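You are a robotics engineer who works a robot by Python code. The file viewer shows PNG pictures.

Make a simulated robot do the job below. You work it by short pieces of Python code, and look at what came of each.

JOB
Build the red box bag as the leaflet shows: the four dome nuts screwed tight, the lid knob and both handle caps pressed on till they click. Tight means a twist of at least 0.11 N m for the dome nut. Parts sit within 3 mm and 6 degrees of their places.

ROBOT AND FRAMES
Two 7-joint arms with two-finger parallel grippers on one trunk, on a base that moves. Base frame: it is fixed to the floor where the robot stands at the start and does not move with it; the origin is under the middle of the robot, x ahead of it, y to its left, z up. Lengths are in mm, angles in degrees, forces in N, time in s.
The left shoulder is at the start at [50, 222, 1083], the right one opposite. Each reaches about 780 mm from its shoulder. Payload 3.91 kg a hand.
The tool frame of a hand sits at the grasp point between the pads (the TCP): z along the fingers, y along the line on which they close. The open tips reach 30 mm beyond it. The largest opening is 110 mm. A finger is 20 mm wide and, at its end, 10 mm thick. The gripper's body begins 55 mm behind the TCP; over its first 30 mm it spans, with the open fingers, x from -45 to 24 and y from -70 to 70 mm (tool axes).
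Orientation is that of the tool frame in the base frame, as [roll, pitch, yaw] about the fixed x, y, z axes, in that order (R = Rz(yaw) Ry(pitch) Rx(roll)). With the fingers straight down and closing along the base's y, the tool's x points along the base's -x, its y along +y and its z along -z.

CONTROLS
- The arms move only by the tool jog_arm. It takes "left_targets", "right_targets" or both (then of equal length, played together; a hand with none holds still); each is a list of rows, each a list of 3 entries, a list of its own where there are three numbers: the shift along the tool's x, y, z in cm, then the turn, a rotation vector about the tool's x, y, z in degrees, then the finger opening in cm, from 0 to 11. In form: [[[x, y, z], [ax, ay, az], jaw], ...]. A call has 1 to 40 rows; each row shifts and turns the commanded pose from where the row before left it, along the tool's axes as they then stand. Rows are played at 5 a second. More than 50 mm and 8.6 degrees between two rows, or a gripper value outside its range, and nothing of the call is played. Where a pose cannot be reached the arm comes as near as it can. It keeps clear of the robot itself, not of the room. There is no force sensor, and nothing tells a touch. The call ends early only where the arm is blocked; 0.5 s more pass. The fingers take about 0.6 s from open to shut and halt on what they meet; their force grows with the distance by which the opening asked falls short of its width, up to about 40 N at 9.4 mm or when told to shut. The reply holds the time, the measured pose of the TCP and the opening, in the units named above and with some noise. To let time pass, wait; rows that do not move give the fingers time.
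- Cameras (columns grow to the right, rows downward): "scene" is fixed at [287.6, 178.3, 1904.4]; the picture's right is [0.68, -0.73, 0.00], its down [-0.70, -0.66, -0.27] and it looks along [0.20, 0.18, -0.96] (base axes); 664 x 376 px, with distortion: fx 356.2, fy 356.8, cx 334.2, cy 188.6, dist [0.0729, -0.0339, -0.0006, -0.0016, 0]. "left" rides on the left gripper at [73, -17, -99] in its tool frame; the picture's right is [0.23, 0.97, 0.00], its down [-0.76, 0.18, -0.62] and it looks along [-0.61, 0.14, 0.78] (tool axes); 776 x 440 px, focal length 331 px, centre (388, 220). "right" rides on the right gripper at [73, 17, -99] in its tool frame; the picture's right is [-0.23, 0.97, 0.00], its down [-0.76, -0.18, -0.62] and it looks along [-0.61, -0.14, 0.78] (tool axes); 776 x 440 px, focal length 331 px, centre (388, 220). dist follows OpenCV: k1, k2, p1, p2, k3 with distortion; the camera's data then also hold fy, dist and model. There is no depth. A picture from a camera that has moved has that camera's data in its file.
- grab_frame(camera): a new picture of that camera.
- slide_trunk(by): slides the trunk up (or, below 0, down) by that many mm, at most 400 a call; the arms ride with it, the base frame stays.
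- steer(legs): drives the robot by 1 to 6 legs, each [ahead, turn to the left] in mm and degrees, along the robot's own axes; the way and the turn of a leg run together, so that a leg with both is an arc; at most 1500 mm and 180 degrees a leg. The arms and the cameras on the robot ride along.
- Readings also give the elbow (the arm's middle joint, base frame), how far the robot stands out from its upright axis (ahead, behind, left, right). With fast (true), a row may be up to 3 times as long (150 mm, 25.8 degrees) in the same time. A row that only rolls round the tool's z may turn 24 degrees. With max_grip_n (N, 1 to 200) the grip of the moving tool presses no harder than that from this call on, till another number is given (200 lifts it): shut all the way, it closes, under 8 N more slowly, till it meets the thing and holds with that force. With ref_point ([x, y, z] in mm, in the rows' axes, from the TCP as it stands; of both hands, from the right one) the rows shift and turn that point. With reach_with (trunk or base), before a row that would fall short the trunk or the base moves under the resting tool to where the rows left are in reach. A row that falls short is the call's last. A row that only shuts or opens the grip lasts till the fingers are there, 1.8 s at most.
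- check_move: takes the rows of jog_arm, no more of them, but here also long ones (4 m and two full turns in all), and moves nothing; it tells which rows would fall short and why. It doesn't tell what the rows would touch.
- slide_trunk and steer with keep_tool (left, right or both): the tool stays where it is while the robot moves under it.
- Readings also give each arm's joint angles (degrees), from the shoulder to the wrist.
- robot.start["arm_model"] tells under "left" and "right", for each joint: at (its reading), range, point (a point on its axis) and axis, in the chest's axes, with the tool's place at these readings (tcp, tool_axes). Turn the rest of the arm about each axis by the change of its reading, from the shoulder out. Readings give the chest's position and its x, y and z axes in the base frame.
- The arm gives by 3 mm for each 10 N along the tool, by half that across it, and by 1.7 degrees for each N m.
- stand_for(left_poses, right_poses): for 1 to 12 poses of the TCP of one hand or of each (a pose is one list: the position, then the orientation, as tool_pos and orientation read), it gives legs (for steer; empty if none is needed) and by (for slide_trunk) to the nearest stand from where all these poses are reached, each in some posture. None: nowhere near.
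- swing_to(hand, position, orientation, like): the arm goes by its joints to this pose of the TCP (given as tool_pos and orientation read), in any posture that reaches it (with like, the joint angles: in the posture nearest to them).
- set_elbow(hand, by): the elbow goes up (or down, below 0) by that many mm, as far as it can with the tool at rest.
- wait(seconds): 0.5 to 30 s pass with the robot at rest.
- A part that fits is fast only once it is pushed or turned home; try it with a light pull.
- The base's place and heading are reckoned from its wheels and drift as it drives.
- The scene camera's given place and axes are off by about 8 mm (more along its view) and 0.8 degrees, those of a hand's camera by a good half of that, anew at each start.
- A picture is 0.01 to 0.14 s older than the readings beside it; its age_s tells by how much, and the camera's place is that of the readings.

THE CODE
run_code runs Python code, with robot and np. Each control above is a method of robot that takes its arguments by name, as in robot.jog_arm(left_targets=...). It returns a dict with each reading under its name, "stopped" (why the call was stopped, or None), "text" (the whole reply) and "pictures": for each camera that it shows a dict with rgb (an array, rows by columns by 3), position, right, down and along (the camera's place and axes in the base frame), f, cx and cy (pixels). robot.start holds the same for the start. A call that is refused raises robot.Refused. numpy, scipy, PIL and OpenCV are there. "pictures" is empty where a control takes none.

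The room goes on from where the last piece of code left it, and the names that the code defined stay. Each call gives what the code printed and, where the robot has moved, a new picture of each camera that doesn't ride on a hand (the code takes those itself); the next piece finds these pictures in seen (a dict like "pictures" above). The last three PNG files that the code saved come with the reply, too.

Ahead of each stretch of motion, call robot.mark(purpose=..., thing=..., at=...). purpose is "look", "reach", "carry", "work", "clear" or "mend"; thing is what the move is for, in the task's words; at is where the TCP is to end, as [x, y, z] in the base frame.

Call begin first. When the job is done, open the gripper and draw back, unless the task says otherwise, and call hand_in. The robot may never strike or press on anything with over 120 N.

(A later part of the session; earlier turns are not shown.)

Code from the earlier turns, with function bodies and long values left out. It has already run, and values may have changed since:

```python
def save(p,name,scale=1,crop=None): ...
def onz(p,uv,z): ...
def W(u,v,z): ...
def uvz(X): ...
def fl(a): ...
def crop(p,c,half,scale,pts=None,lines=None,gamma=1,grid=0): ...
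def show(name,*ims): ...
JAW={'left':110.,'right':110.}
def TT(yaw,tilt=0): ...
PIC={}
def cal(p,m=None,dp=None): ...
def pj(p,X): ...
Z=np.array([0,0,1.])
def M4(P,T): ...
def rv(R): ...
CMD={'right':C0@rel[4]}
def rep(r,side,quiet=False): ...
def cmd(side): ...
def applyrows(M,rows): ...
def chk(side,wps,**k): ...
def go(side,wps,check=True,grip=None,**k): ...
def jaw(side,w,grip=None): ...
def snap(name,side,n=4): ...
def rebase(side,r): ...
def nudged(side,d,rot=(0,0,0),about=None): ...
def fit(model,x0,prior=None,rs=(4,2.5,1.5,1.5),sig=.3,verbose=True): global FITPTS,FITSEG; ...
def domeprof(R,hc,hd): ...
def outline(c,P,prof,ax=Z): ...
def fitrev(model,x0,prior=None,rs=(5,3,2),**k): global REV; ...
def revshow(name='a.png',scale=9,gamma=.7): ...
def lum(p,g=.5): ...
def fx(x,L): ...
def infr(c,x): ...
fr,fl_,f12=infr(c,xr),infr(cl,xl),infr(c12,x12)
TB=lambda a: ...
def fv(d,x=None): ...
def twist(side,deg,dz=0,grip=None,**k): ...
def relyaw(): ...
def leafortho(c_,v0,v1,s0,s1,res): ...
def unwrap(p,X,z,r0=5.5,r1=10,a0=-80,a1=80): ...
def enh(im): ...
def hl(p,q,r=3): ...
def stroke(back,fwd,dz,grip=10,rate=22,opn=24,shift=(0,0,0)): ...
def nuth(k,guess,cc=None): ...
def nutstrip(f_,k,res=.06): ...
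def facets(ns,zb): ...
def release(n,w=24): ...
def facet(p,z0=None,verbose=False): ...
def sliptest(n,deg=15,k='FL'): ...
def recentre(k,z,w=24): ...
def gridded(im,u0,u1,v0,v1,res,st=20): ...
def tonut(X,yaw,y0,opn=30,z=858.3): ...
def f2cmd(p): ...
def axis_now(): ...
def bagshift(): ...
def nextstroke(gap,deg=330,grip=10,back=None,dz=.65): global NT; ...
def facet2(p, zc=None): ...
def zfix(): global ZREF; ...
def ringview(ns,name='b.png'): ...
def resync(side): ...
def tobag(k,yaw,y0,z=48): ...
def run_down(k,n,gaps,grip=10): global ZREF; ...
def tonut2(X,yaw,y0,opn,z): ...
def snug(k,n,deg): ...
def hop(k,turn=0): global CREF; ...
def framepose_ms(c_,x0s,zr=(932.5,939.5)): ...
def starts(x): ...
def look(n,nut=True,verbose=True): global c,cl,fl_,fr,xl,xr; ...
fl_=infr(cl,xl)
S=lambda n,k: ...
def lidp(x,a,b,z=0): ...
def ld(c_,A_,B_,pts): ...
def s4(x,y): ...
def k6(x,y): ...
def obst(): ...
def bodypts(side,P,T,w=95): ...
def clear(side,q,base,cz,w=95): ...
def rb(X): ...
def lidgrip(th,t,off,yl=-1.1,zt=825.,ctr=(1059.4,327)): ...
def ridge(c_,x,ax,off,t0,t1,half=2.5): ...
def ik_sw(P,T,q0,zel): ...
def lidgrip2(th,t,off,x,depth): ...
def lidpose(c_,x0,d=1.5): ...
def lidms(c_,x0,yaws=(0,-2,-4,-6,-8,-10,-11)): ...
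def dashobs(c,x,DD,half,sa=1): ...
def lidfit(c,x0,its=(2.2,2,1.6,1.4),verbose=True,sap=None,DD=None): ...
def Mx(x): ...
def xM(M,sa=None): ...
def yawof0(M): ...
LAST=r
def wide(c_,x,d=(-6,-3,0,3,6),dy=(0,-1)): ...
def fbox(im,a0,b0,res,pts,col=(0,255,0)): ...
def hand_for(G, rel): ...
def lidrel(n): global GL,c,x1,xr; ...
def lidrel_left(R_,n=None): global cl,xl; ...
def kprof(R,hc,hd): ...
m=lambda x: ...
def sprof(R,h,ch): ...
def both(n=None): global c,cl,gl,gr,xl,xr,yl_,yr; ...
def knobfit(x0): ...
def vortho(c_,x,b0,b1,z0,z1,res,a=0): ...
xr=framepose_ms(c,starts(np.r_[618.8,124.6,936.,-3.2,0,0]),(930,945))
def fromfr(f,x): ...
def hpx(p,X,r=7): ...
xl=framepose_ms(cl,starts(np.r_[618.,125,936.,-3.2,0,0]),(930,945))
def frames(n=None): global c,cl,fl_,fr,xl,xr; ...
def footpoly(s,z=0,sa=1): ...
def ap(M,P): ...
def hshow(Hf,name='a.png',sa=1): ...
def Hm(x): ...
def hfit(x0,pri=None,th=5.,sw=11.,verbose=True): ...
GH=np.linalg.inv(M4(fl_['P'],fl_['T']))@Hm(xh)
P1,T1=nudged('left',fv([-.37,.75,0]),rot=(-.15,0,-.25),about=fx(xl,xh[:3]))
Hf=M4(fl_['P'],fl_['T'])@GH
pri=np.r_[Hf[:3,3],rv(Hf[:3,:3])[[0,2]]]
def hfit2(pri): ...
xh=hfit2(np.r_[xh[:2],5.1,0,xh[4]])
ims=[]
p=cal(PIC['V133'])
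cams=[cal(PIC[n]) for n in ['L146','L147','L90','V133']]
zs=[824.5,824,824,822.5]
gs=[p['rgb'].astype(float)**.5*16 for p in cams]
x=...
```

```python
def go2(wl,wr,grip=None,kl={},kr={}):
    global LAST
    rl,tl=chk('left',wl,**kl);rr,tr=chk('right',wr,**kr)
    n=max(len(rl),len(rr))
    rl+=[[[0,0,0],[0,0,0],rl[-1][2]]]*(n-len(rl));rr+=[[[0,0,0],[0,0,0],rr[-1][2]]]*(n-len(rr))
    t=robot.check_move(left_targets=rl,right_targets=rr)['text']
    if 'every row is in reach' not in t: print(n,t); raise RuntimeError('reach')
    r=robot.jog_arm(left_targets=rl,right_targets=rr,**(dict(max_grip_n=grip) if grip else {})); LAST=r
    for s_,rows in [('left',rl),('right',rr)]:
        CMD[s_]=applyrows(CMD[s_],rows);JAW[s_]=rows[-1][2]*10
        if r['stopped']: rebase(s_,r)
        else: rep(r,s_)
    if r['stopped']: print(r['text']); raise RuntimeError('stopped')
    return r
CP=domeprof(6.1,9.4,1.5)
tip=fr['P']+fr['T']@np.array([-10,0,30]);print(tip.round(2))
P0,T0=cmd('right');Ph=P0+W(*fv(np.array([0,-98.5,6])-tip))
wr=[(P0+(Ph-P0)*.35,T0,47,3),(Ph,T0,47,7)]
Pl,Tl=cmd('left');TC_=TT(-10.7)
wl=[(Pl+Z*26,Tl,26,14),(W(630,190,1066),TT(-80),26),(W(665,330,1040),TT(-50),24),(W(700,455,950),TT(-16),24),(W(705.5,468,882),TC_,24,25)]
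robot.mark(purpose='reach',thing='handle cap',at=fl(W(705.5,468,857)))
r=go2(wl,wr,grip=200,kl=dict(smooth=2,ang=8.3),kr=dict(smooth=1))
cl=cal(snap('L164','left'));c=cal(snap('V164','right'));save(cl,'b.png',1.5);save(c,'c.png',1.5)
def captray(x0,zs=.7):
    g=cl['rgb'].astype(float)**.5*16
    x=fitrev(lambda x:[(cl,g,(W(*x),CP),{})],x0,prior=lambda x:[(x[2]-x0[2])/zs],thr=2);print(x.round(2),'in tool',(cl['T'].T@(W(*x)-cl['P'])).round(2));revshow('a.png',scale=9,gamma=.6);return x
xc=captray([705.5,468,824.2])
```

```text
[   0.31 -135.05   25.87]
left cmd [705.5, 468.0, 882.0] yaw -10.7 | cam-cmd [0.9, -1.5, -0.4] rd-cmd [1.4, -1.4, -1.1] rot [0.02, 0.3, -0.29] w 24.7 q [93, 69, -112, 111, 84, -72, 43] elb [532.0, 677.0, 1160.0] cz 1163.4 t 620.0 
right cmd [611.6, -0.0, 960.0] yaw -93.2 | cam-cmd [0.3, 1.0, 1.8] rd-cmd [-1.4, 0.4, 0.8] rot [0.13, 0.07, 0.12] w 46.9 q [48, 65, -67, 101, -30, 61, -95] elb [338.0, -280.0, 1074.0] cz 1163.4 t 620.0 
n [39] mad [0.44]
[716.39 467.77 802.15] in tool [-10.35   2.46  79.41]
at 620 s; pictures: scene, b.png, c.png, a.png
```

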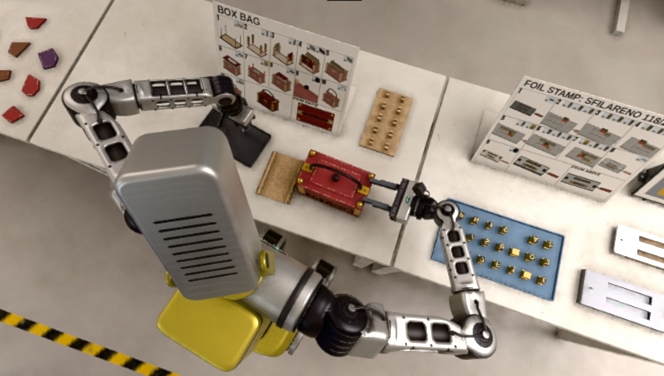

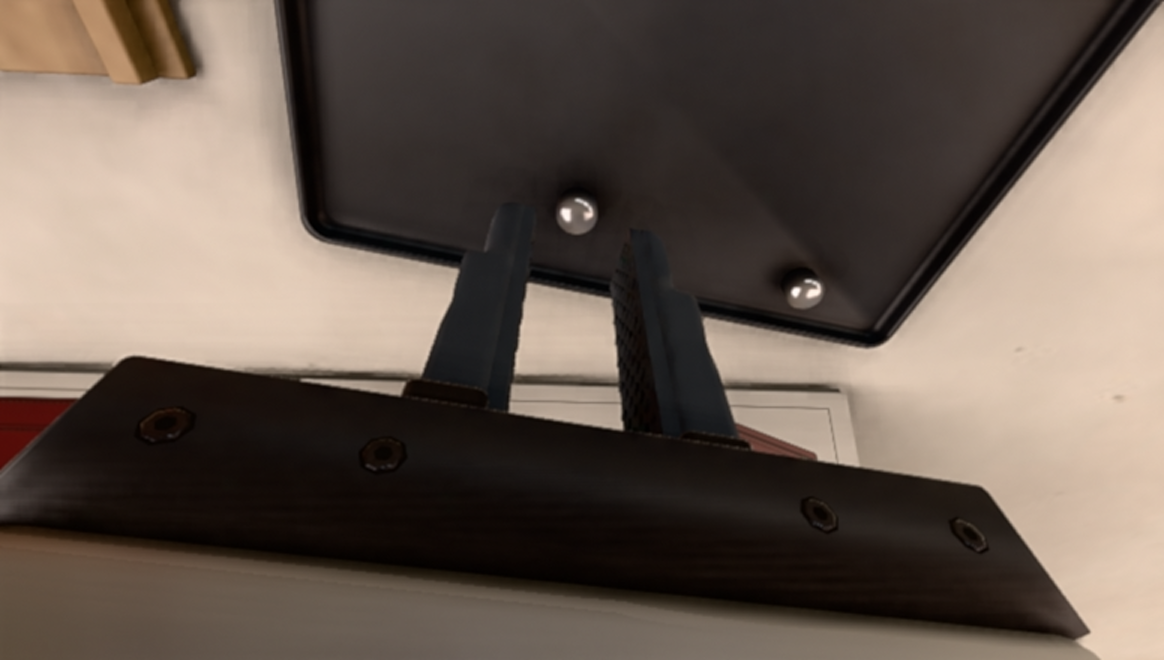

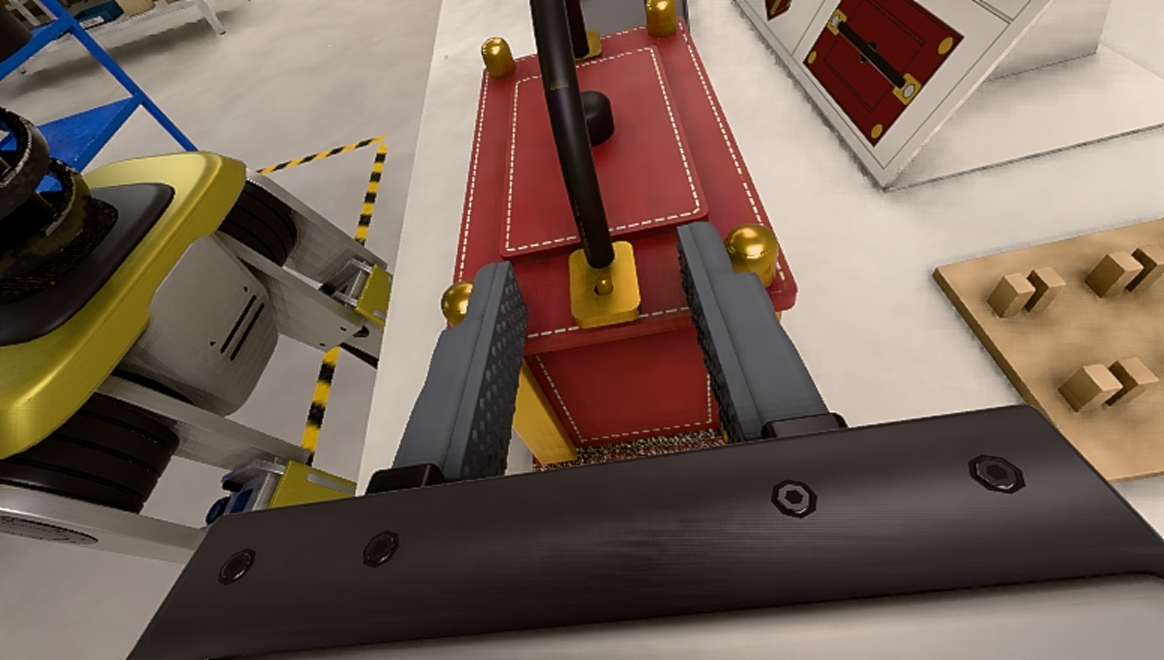

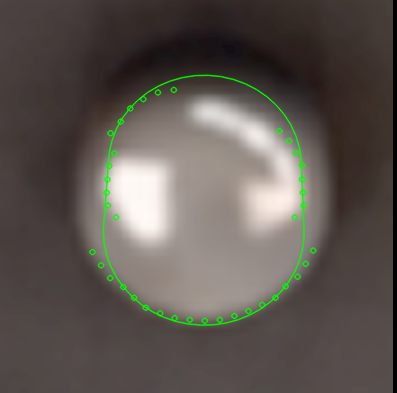

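```python
xr=framepose_ms(c,[xr],(930,945));fr=infr(c,xr);print([(fr['P']+fr['T']@np.array([-10,s*24,30])).round(2) for s in (-1,1)])
def captray(x0,name='a.png'):
    g=np.minimum(cl['rgb'].astype(float),95)**.5*16
    x=fitrev(lambda x:[(cl,g,(W(x[0],x[1],x0[2]),CP),{})],x0[:2],rs=(4,2,1.5),thr=1.5);x=np.r_[x,x0[2]];print(x.round(2),'in tool',(cl['T'].T@(W(*x)-cl['P'])).round(2));revshow(name,scale=9,gamma=.6);return x
xc=captray([705.5,468,824.2]);xc2=captray([732,550.5,824.2],'b.png')
print([uvz(onz(cl,np.array(p)/1.5,830)).round(1) for p in [(340,238),(860,338)]])
```

```text
frame [618.41 124.   935.18  -3.14   0.02   0.08] n 83 83 mad 0.05 0.12
[array([-24.41, -97.49,   8.05]), array([ 23.59, -97.46,   8.07])]
n [44] mad [0.1]
[704.64 467.68 824.2 ] in tool [ 1.27  0.13 57.41]
n [47] mad [0.05]
[731.25 549.39 824.2 ] in tool [-9.36 85.4  57.33]
[array([717. , 389.5, 830. ]), array([752.8, 578.8, 830. ])]
at 620 s; pictures: a.png, b.png
```

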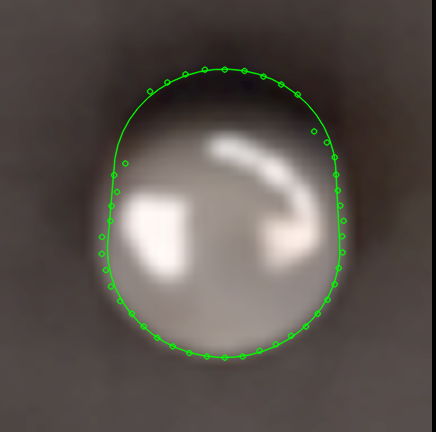

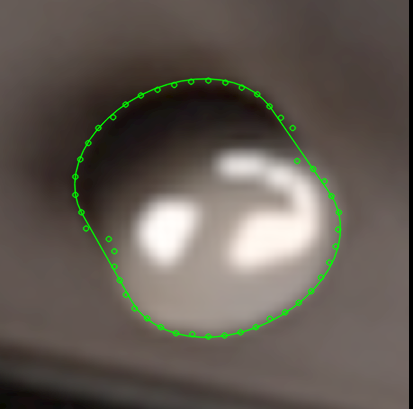

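```python
dP=cl['P']-cmd('left')[0]
Pk=W(*xc)-TC_@np.array([1.8,0,32.5])-dP*.6-Z*1.0
r=go('left',[(Pk,TC_,21,11)])
cl=cal(snap('L165','left'));xc=captray(xc)
```

```text
left cmd [706.0, 467.8, 855.9] yaw -10.7 | cam-cmd [0.1, -1.4, 2.0] rd-cmd [0.6, -0.8, 1.3] rot [0.23, -0.16, -0.07] w 21.4 q [90, 68, -112, 110, 81, -69, 44] elb [536.0, 674.0, 1154.0] cz 1163.4 t 621.4 
n [40] mad [0.33]
[705.26 466.94 824.2 ] in tool [ 0.96 -0.59 32.53]
at 621 s; pictures: scene, a.png
```

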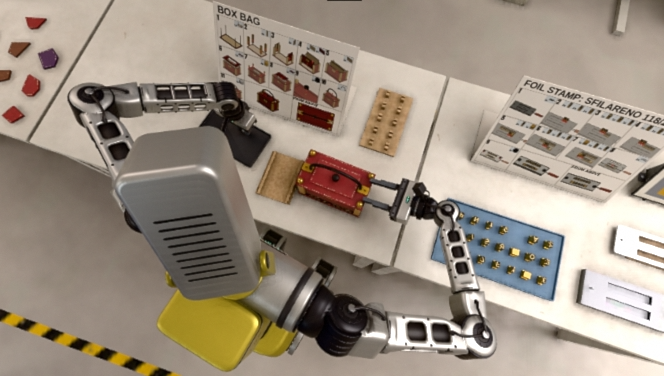

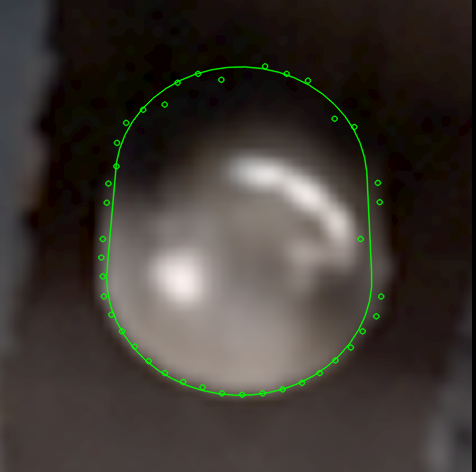

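```python
r=jaw('left',0,grip=16)
wk=r['left_gripper_width'];print(wk)
if not 10<wk<14.5: raise RuntimeError('grip')
cl=cal(snap('L166','left'))
P0,T0=cmd('left');TP=TT(-93.5)
XF=np.r_[617.5,123.9,935.6,-3.47,0,0]
tg=fx(XF,[0,-90,17.5])-TP@np.array([1,0,32.5]);a=uvz(tg);print(a)
robot.mark(purpose='carry',thing='handle cap',at=fl(tg-Z*12))
wl=[(P0+Z*16,T0,None,12),(W(702,455,940),TT(-17)),(W(672,330,1045),TT(-45)),(W(632,170,1072),TT(-78)),(W(a[0]+1,a[1]+25,1070),TP),(W(a[0],a[1]-2,1045),TP,None,25),(W(a[0],a[1]-.5,a[2]+22),TP,None,22),(tg,TP,None,11)]
r=go('left',wl,smooth=1,ang=8.3)
frames(167)
save(cl,'a.png',1.5);save(c,'b.png',1.5)
```

```text
left cmd [706.0, 467.8, 855.9] yaw -10.7 | cam-cmd [0.2, -1.3, 2.0] rd-cmd [0.7, -0.7, 1.4] rot [0.23, -0.17, -0.06] w 12.0 q [90, 68, -112, 110, 81, -69, 44] elb [536.0, 674.0, 1154.0] cz 1163.4 t 622.5 
12.0
[611.99  33.07 985.6 ]
left cmd [612.0, 33.1, 985.6] yaw -93.5 | cam-cmd [0.9, -1.3, 0.0] rd-cmd [0.9, 0.7, -1.5] rot [0.1, 0.18, -0.22] w 12.0 q [99, -8, -97, 79, 101, -83, 3] elb [629.0, 320.0, 1203.0] cz 1160.7 t 627.1 
frame [618.31 124.05 935.15  -3.15  -0.     0.09] n 58 58 mad 0.03 0.1
frame [617.71 124.08 934.7   -3.45  -0.05   0.02] n 33 32 mad 0.07 0.19
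at 627 s; pictures: scene, a.png, b.png
```

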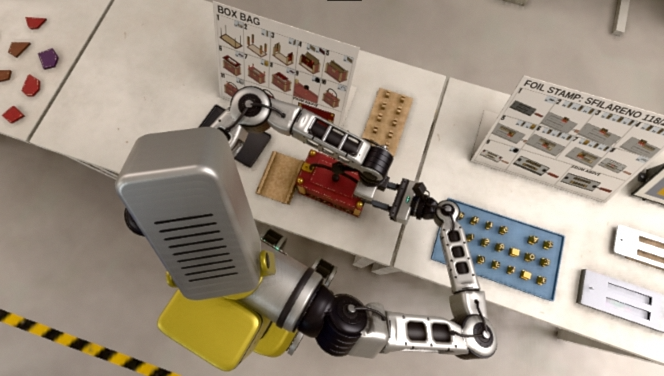

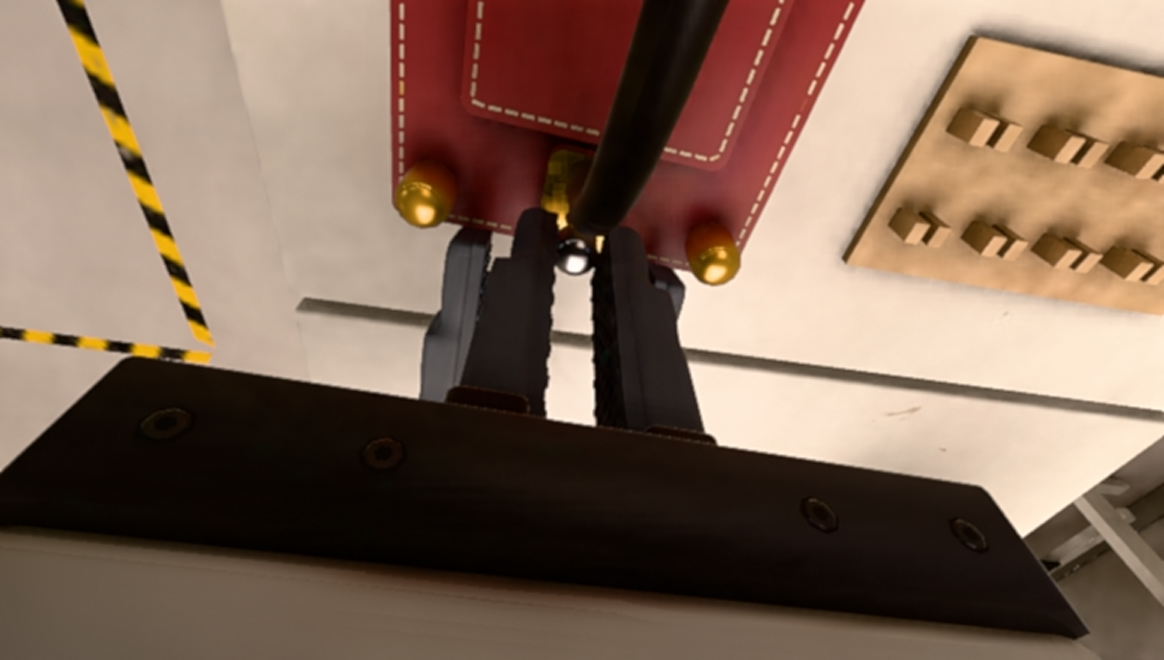

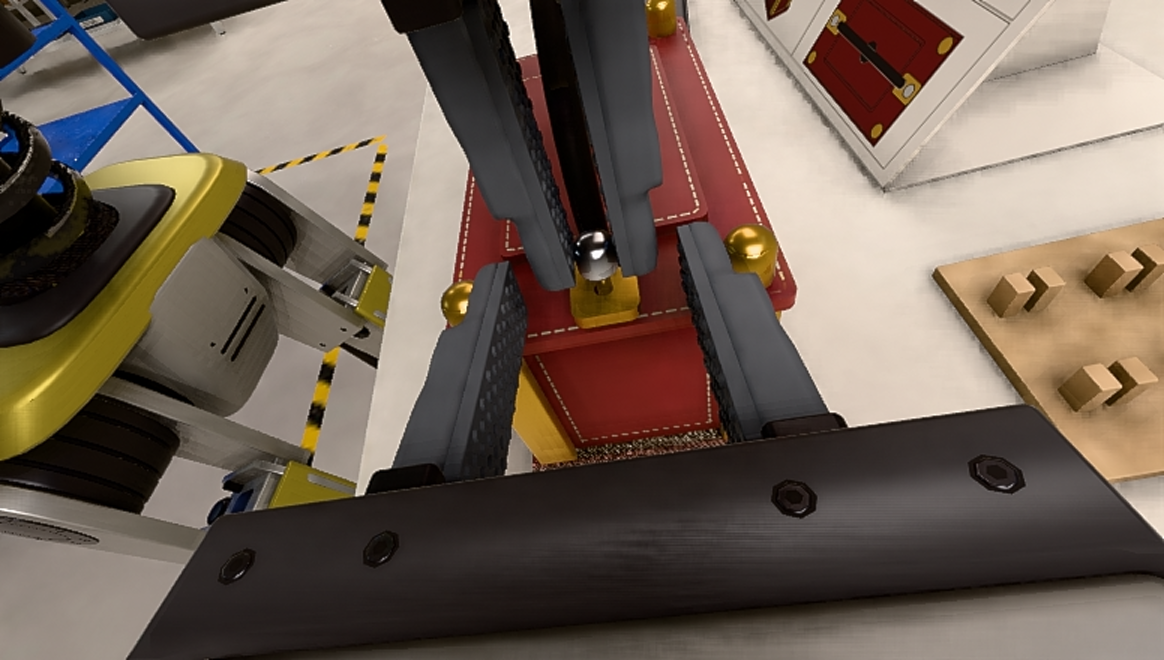

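```python
xk=fl_['P']+fl_['T']@np.array([1,0,32.5]);print(xk.round(2),np.degrees(fl_['T'][:2,2]).round(2))
def capshow(xk,name='a.png',cams=None,half=(26,20)):
    ims=[]
    for f,h in zip(cams or (fr,fl_),half):
        o=outline(f,np.array(xk[:3]),CP);ims.append(crop(f,o.mean(0),h,380//h,lines=list(zip(o,np.roll(o,-1,0))),gamma=.65))
    show(name,*ims)
capshow(xk)
show('b.png',crop(fr,outline(fr,xk,CP).mean(0),26,14,gamma=.65),crop(fl_,outline(fl_,xk,CP).mean(0),20,19,gamma=.65))
```

```text
[  0.15 -90.25  17.9 ] [-0.13  0.12]
at 627 s; pictures: a.png, b.png
```

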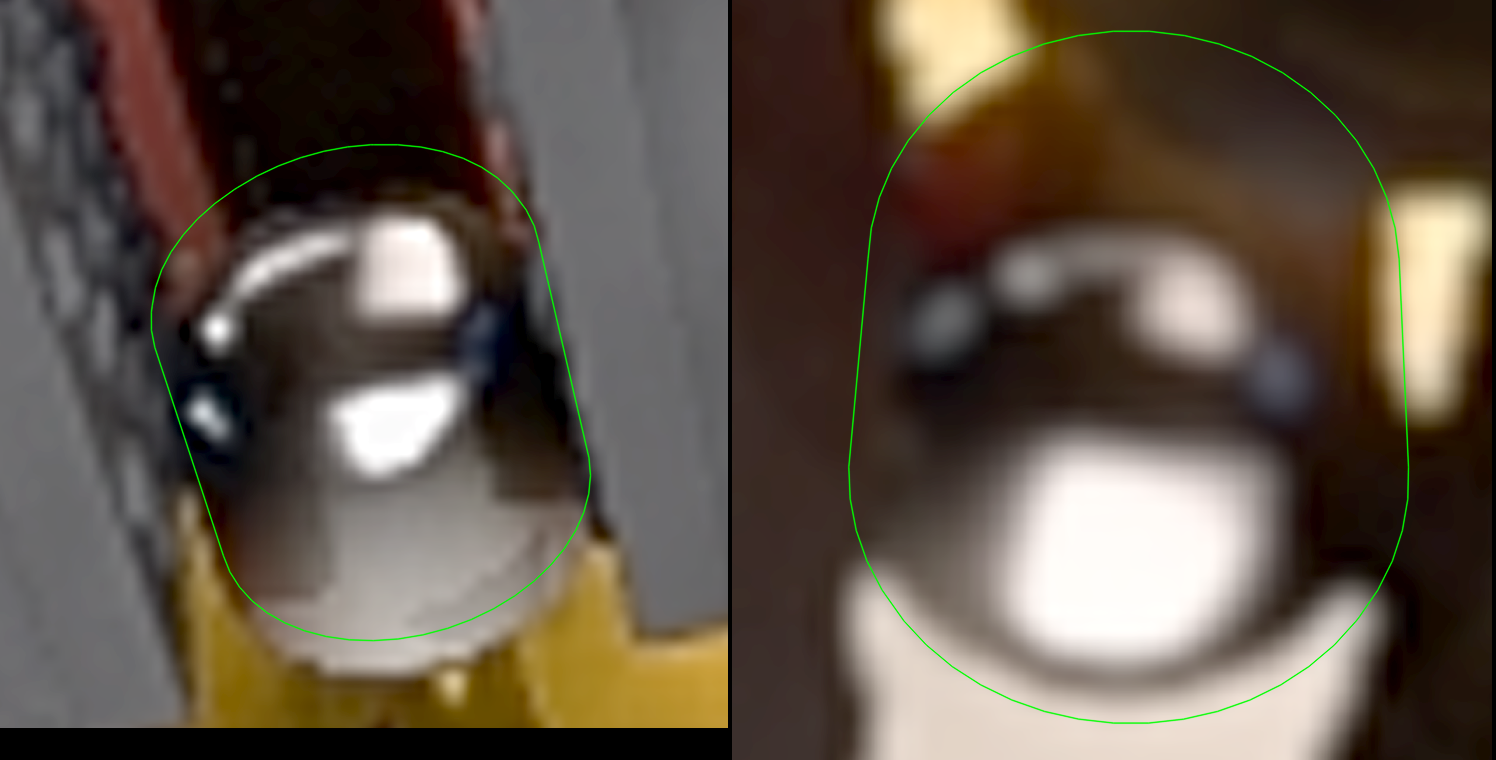

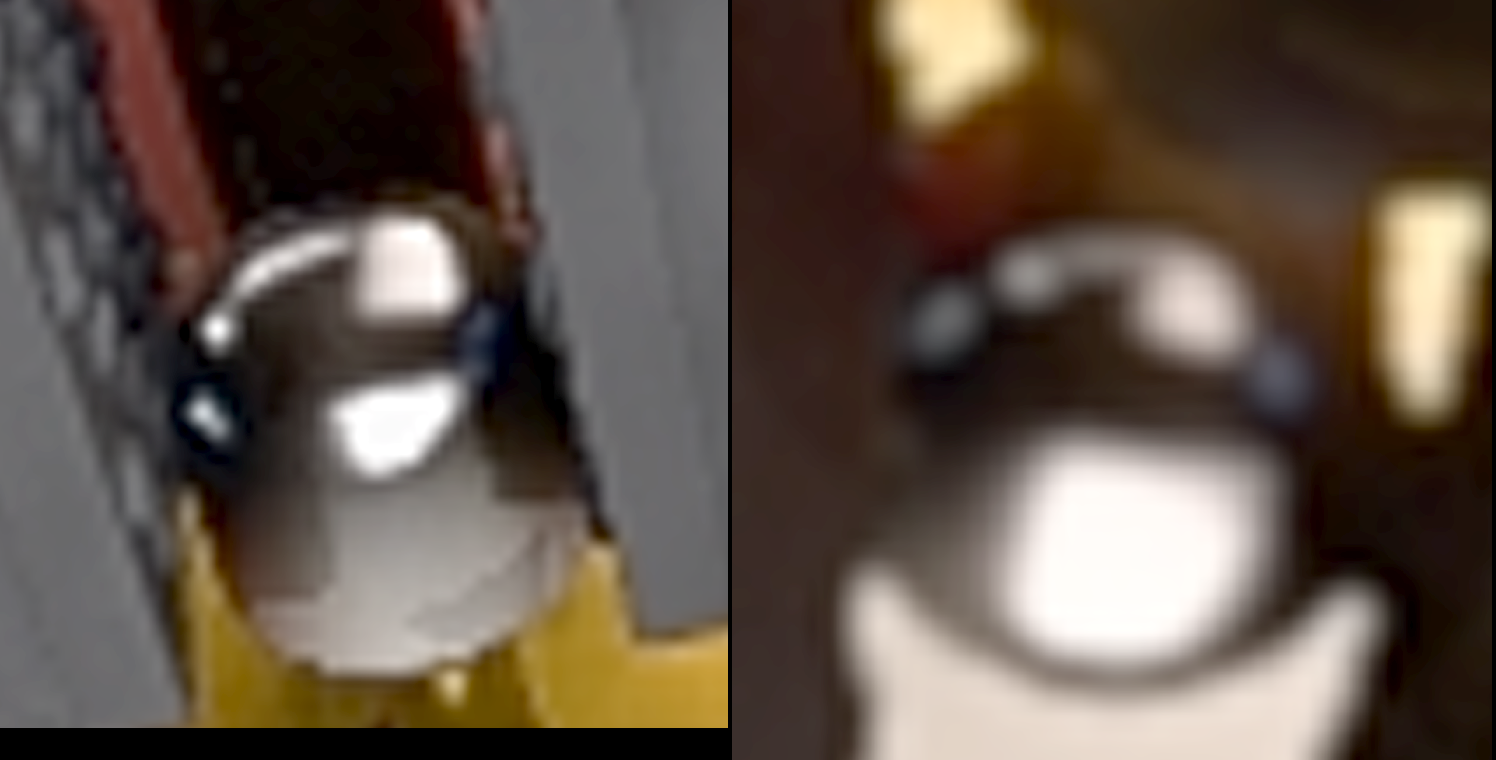

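```python
def capfit(x0,free=False,anr=None,anl=None):
    gb=fr['rgb'][...,2].astype(float);gl_=lum(fl_,1)
    pf=lambda x:domeprof(6.1,x[3],1.5) if free else CP
    def m(x):
        o=[(fr,gb,(np.array(x[:3]),pf(x)),dict(ang=anr or (lambda t:40<t<112),pol=-1,n=120)),(fl_,gl_,(np.array(x[:3]),pf(x)),dict(ang=anl or (lambda t:50<t<135),pol=1,n=120))]
        if free: o.append((fr,np.minimum(lum(fr,.5),110),(np.array(x[:3]),pf(x)),dict(ang=lambda t:245<t<290,pol=-1,n=120)))
        return o
    x=fitrev(m,np.r_[x0[:3],9.2] if free else x0[:3],rs=(2.5,1.5,1.2),thr=2)
    print('cap',x.round(2),'in tool',(fl_['T'].T@(x[:3]-fl_['P'])).round(2));return x
x=capfit(xk-np.array([0,0,1.6]),free=True);revshow('a.png',scale=11)
xk2=capfit(xk-np.array([0,0,1.6]))
```

```text
n [24, 28, 15] mad [0.05 0.02 0.14]
cap [  0.03 -90.77  16.93   8.62] in tool [ 0.48 -0.11 33.47]
n [24, 28] mad [0.03 0.03]
cap [ -0.02 -90.49  16.62] in tool [ 0.76 -0.16 33.79]
at 627 s; pictures: a.png
```

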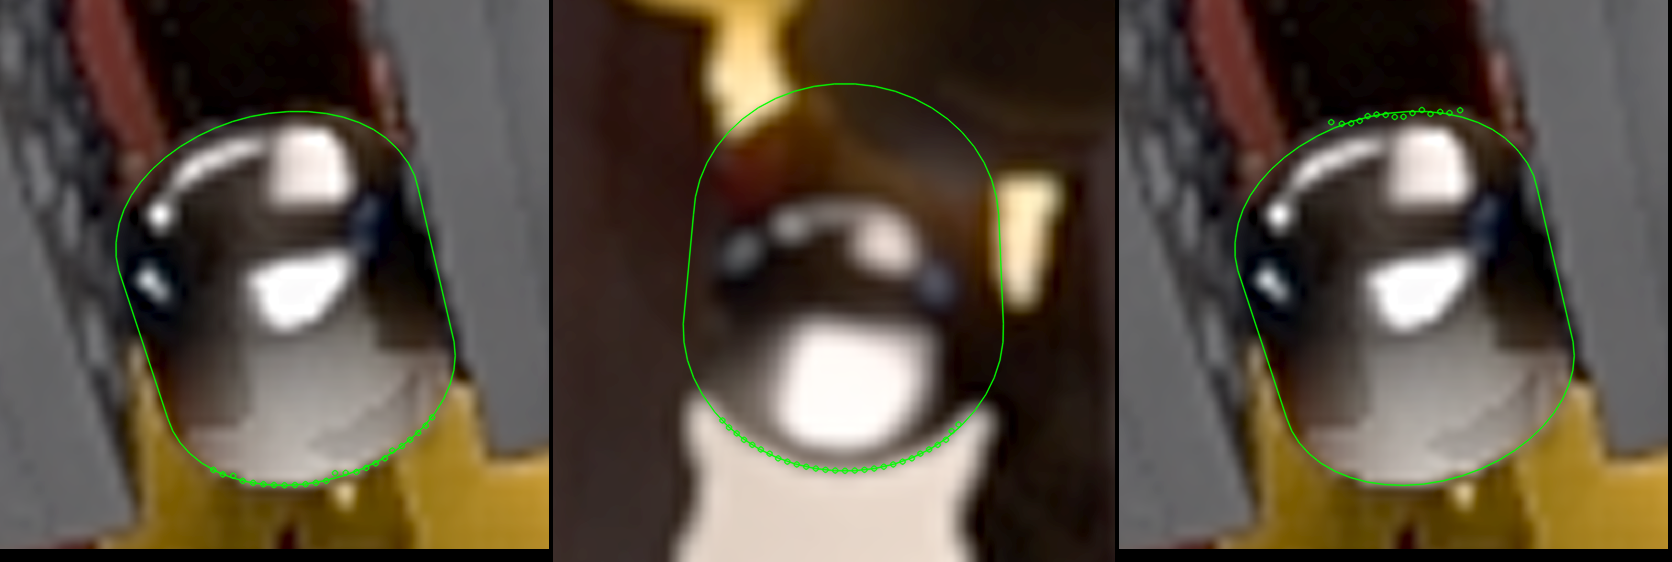

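```python
CP=domeprof(6.1,9.0,1.5);GC=np.array([.62,-.13,33.62])
robot.mark(purpose='work',thing='handle cap',at=fl(cmd('left')[0]-Z*12))
r=go('left',[(*nudged('left',fv([.2,.6,-5.8])),None,3)])
frames(168);xk=fl_['P']+fl_['T']@GC;print(xk.round(2));xk=capfit(xk);capshow(xk)
```

```text
left cmd [612.2, 33.7, 979.8] yaw -93.5 | cam-cmd [-1.1, -0.0, 0.2] rd-cmd [-0.9, -0.5, -1.1] rot [0.04, 0.23, -0.27] w 12.0 q [100, -8, -99, 80, 102, -82, 3] elb [630.0, 318.0, 1209.0] cz 1160.3 t 627.8 
frame [618.42 124.04 935.12  -3.15  -0.     0.07] n 59 58 mad 0.03 0.12
frame [617.16 123.38 935.06  -3.47  -0.07   0.03] n 33 31 mad 0.05 0.14
[ -0.24 -89.42  10.73]
n [24, 28] mad [0.02 0.03]
cap [ -0.27 -89.42  10.75] in tool [ 0.62 -0.16 33.6 ]
at 628 s; pictures: scene, a.png
```

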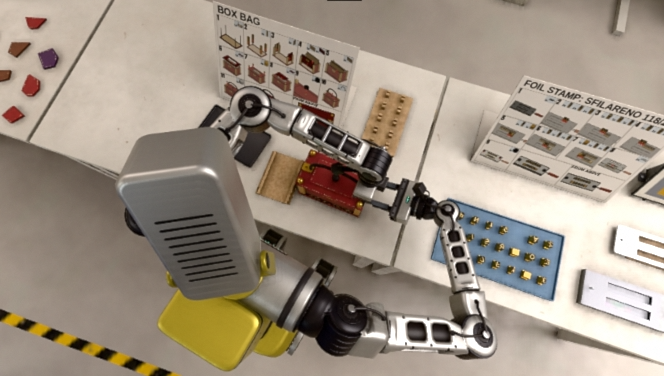

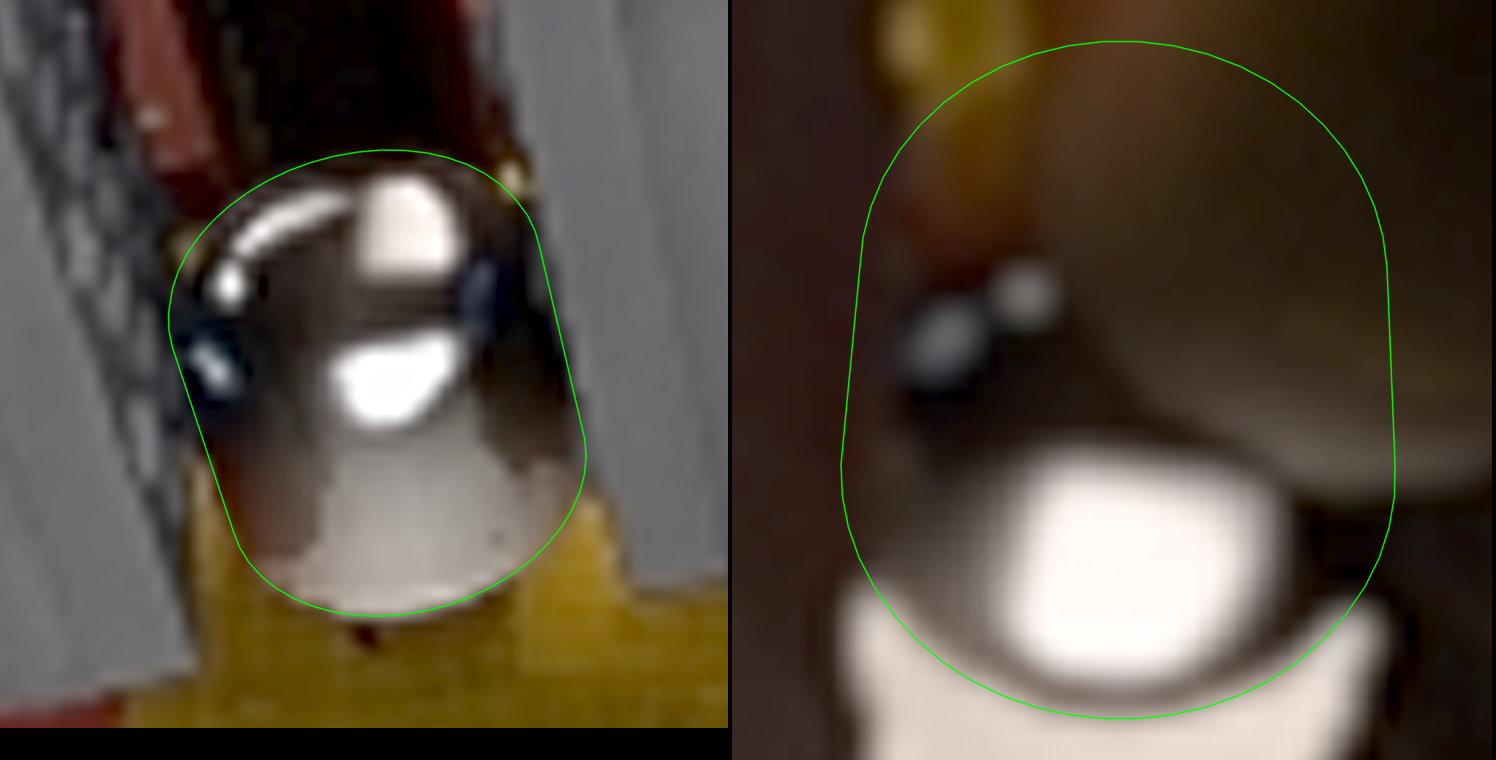

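```python
ZC=cmd('left')[0][2]-(xk[2]-5.05);print('contact cmd z',ZC)
P1,T1=nudged('left',fv([.25,-.5,-.4]))
r=go('left',[(P1,T1,None,1),(P1-Z*2.3,T1,None,2)])
frames(169);xk=fl_['P']+fl_['T']@GC;print(xk.round(2));xk=capfit(xk)
```

```text
contact cmd z 974.1033446201013
left cmd [612.4, 33.1, 977.1] yaw -93.5 | cam-cmd [0.5, 0.4, 0.4] rd-cmd [1.4, -0.3, 0.6] rot [0.05, 0.21, -0.24] w 12.0 q [100, -9, -99, 79, 102, -82, 3] elb [627.0, 318.0, 1204.0] cz 1160.3 t 628.5 
frame [618.36 124.03 935.1   -3.14  -0.01   0.09] n 59 59 mad 0.03 0.09
frame [617.8  123.74 935.44  -3.46  -0.04   0.02] n 34 33 mad 0.06 0.17
[  0.38 -90.07   8.24]
n [24, 28] mad [0.07 0.02]
cap [  0.33 -90.05   8.28] in tool [ 0.64 -0.18 33.58]
at 629 s; pictures: scene
```

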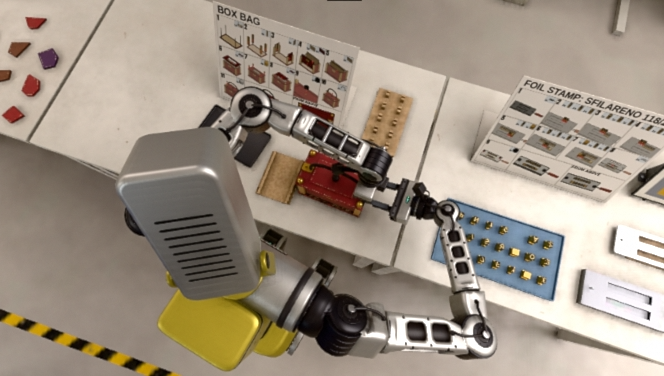

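```python
P1,T1=nudged('left',fv([-.25,0,0]));P1[2]=ZC-.1;PK0=P1.copy()
r=go('left',[(P1-Z*6.6,T1,None,2)])
frames(170);print((fl_['P']+fl_['T']@GC).round(2));xk=capfit(np.r_[0,-90,5.1]);capshow(xk)
tips=[(fr['P']+fr['T']@np.array([-10,s*24,30])).round(2) for s in (-1,1)];print(tips)
```

```text
left cmd [612.2, 33.2, 967.4] yaw -93.5 | cam-cmd [-0.1, 1.1, 4.7] rd-cmd [0.9, 0.8, 3.4] rot [-0.05, 0.12, -0.15] w 12.0 q [99, -9, -100, 79, 101, -81, 3] elb [628.0, 318.0, 1203.0] cz 1160.7 t 630.0 
frame [618.88 123.62 934.69  -3.09   0.01   0.13] n 59 59 mad 0.03 0.13
frame [617.84 124.   931.9   -3.41  -0.05   0.02] n 33 32 mad 0.06 0.21
[ -0.2  -89.96   3.78]
n [22, 28] mad [0.07 0.06]
cap [ -0.03 -89.75   4.89] in tool [ 0.83  0.04 32.51]
[array([-25.  , -97.11,   8.5 ]), array([ 23.  , -97.12,   8.55])]
at 630 s; pictures: scene, a.png
```

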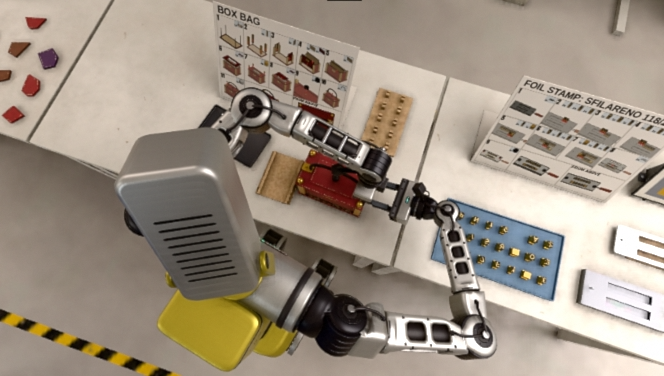

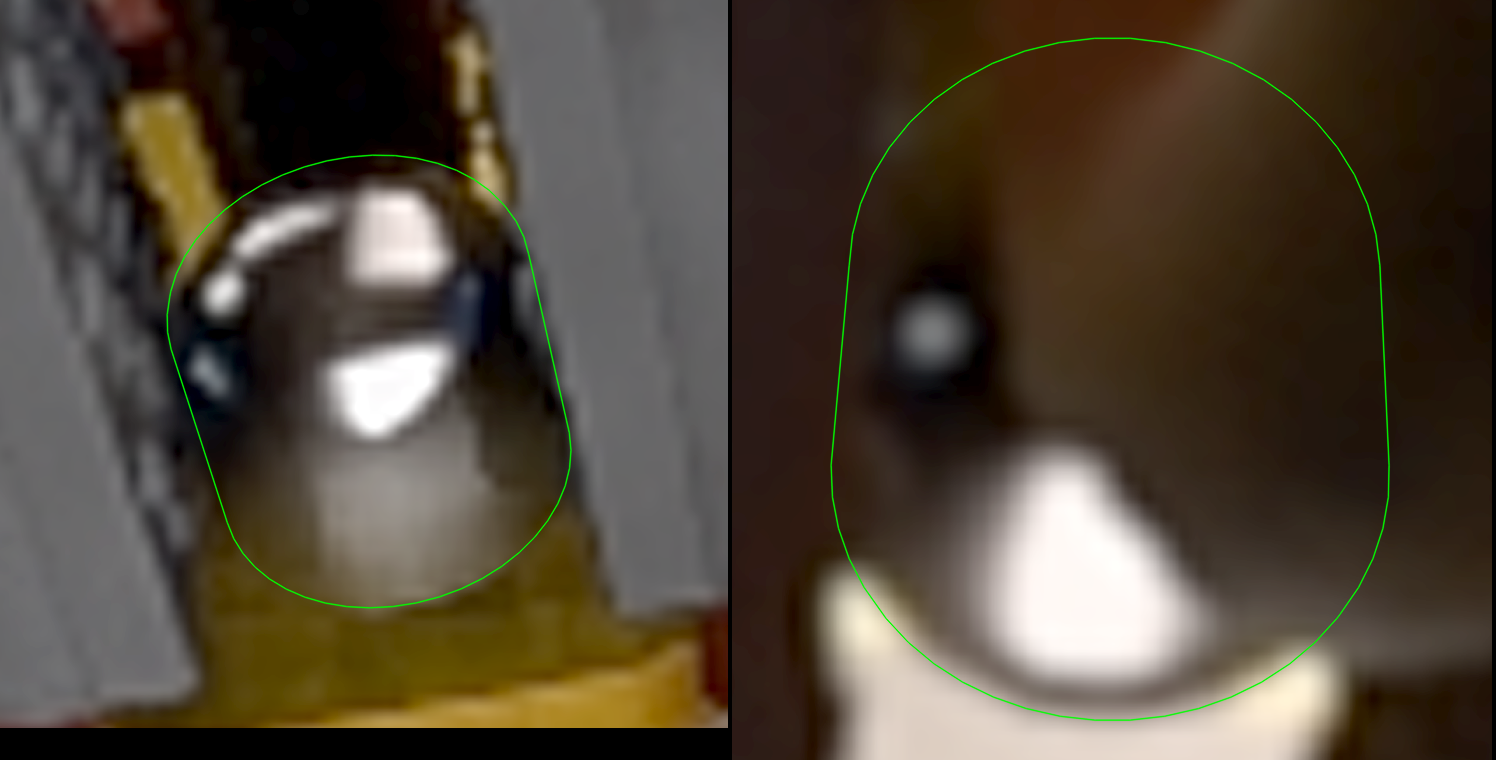

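```python
r=go2([(PK0-Z*1.3,None,None,2)],[(*nudged('right',(0,0,-11.5)),None,3.5)])
r=go('left',[(PK0+Z*1.2,None,None,1.5)])
frames(171);xk=capfit(np.r_[0,-90,5.1]);capshow(xk)
print([(fr['P']+fr['T']@np.array([-10,s*24,30])).round(2) for s in (-1,1)],'L tcp',fl_['P'].round(2))
```

```text
left cmd [612.2, 33.2, 972.7] yaw -93.5 | cam-cmd [0.5, 0.1, 1.6] rd-cmd [1.0, 0.7, -1.4] rot [0.13, 0.23, -0.2] w 12.0 q [99, -9, -99, 79, 101, -81, 3] elb [629.0, 317.0, 1205.0] cz 1160.7 t 631.2 
right cmd [611.6, -0.0, 948.5] yaw -93.2 | cam-cmd [-0.2, 1.5, 4.8] rd-cmd [-0.5, 1.5, 4.7] rot [0.52, -0.01, 0.14] w 46.9 q [48, 64, -68, 100, -30, 61, -97] elb [342.0, -280.0, 1072.0] cz 1160.7 t 631.2 
left cmd [612.2, 33.2, 975.2] yaw -93.5 | cam-cmd [0.7, 0.0, -0.4] rd-cmd [0.4, 0.6, -2.1] rot [0.15, 0.24, -0.21] w 12.0 q [99, -9, -99, 79, 101, -82, 3] elb [630.0, 316.0, 1204.0] cz 1160.6 t 631.7 
frame [618.36 124.   933.49  -3.06  -0.11   0.29] n 57 54 mad 0.06 0.26
frame [617.77 123.78 936.78  -3.44  -0.05  -0.  ] n 27 27 mad 0.08 0.3
n [20, 28] mad [0.09 0.11]
cap [ -0.14 -89.74   5.37] in tool [ 0.8  -0.14 32.3 ]
[array([-24.35, -96.97,  -0.2 ]), array([ 23.65, -96.99,   0.03])] L tcp [  0.11 -90.64  37.67]
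at 632 s; pictures: scene, a.png
```

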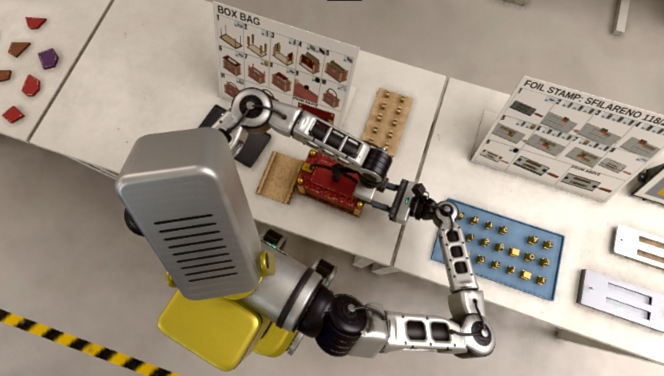

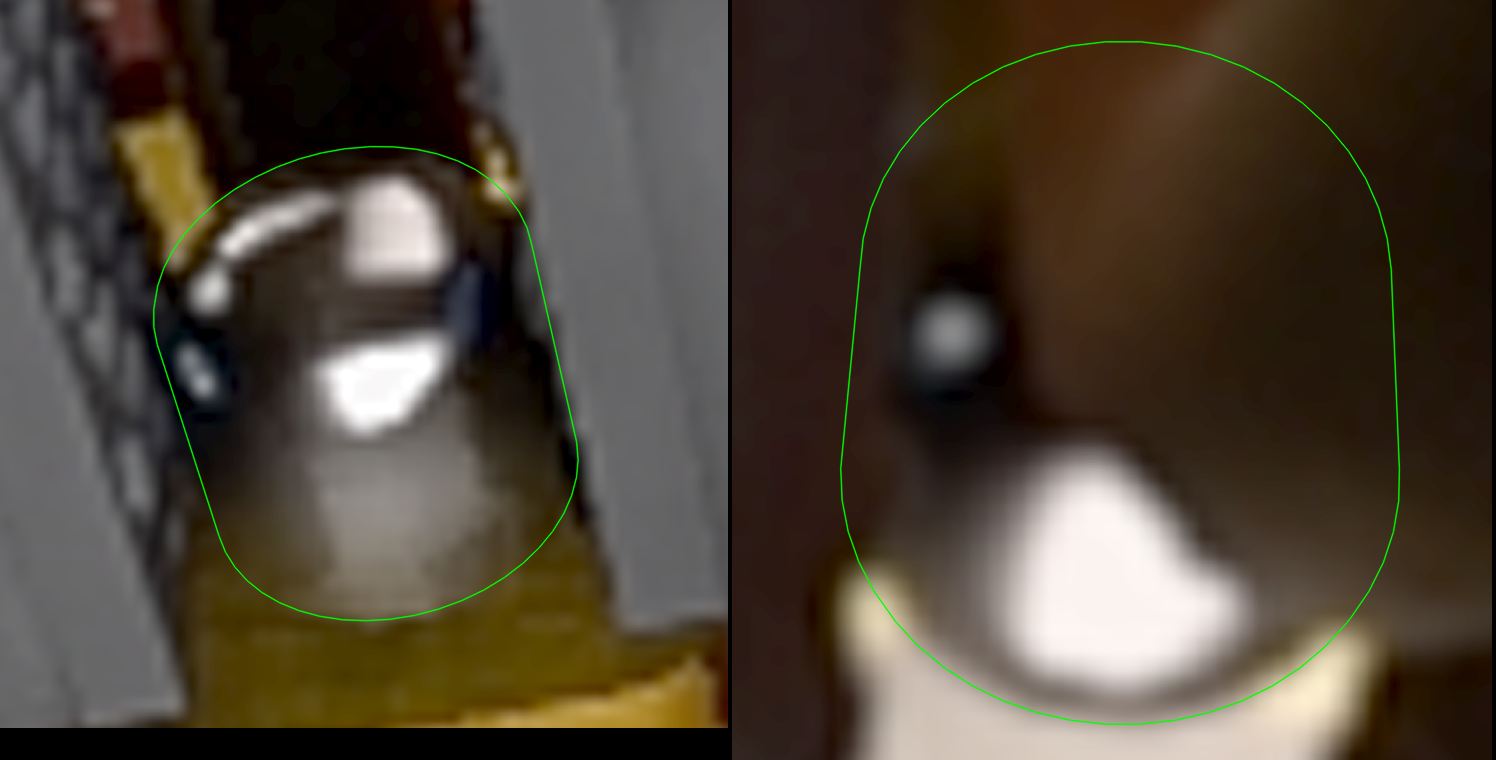

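```python
z0=fl_['P'].copy()
robot.mark(purpose='clear',thing='handle cap',at=fl(cmd('left')[0]))
r=jaw('left',20)
frames(172);print('spring',(fl_['P']-z0).round(2));xk=capfit(np.r_[0,-90,5.1]);capshow(xk)
save(c,'b.png',3,crop=(290,100,520,260))
```

```text
left cmd [612.2, 33.2, 975.2] yaw -93.5 | cam-cmd [-0.8, -1.1, 1.6] rd-cmd [1.7, -0.5, 0.4] rot [-0.29, 0.05, -0.11] w 20.3 q [99, -8, -99, 79, 101, -81, 4] elb [629.0, 321.0, 1205.0] cz 1160.7 t 632.5 
frame [618.41 124.04 933.45  -3.08  -0.2    0.28] n 52 52 mad 0.05 0.23
frame [617.56 124.18 935.58  -3.34   0.     0.02] n 26 26 mad 0.07 0.37
spring [ 0.16 -0.92  2.41]
n [23, 28] mad [0.05 0.06]
cap [ -0.1  -89.77   5.3 ] in tool [ 1.93 -0.37 34.78]
at 632 s; pictures: scene, a.png, b.png
```

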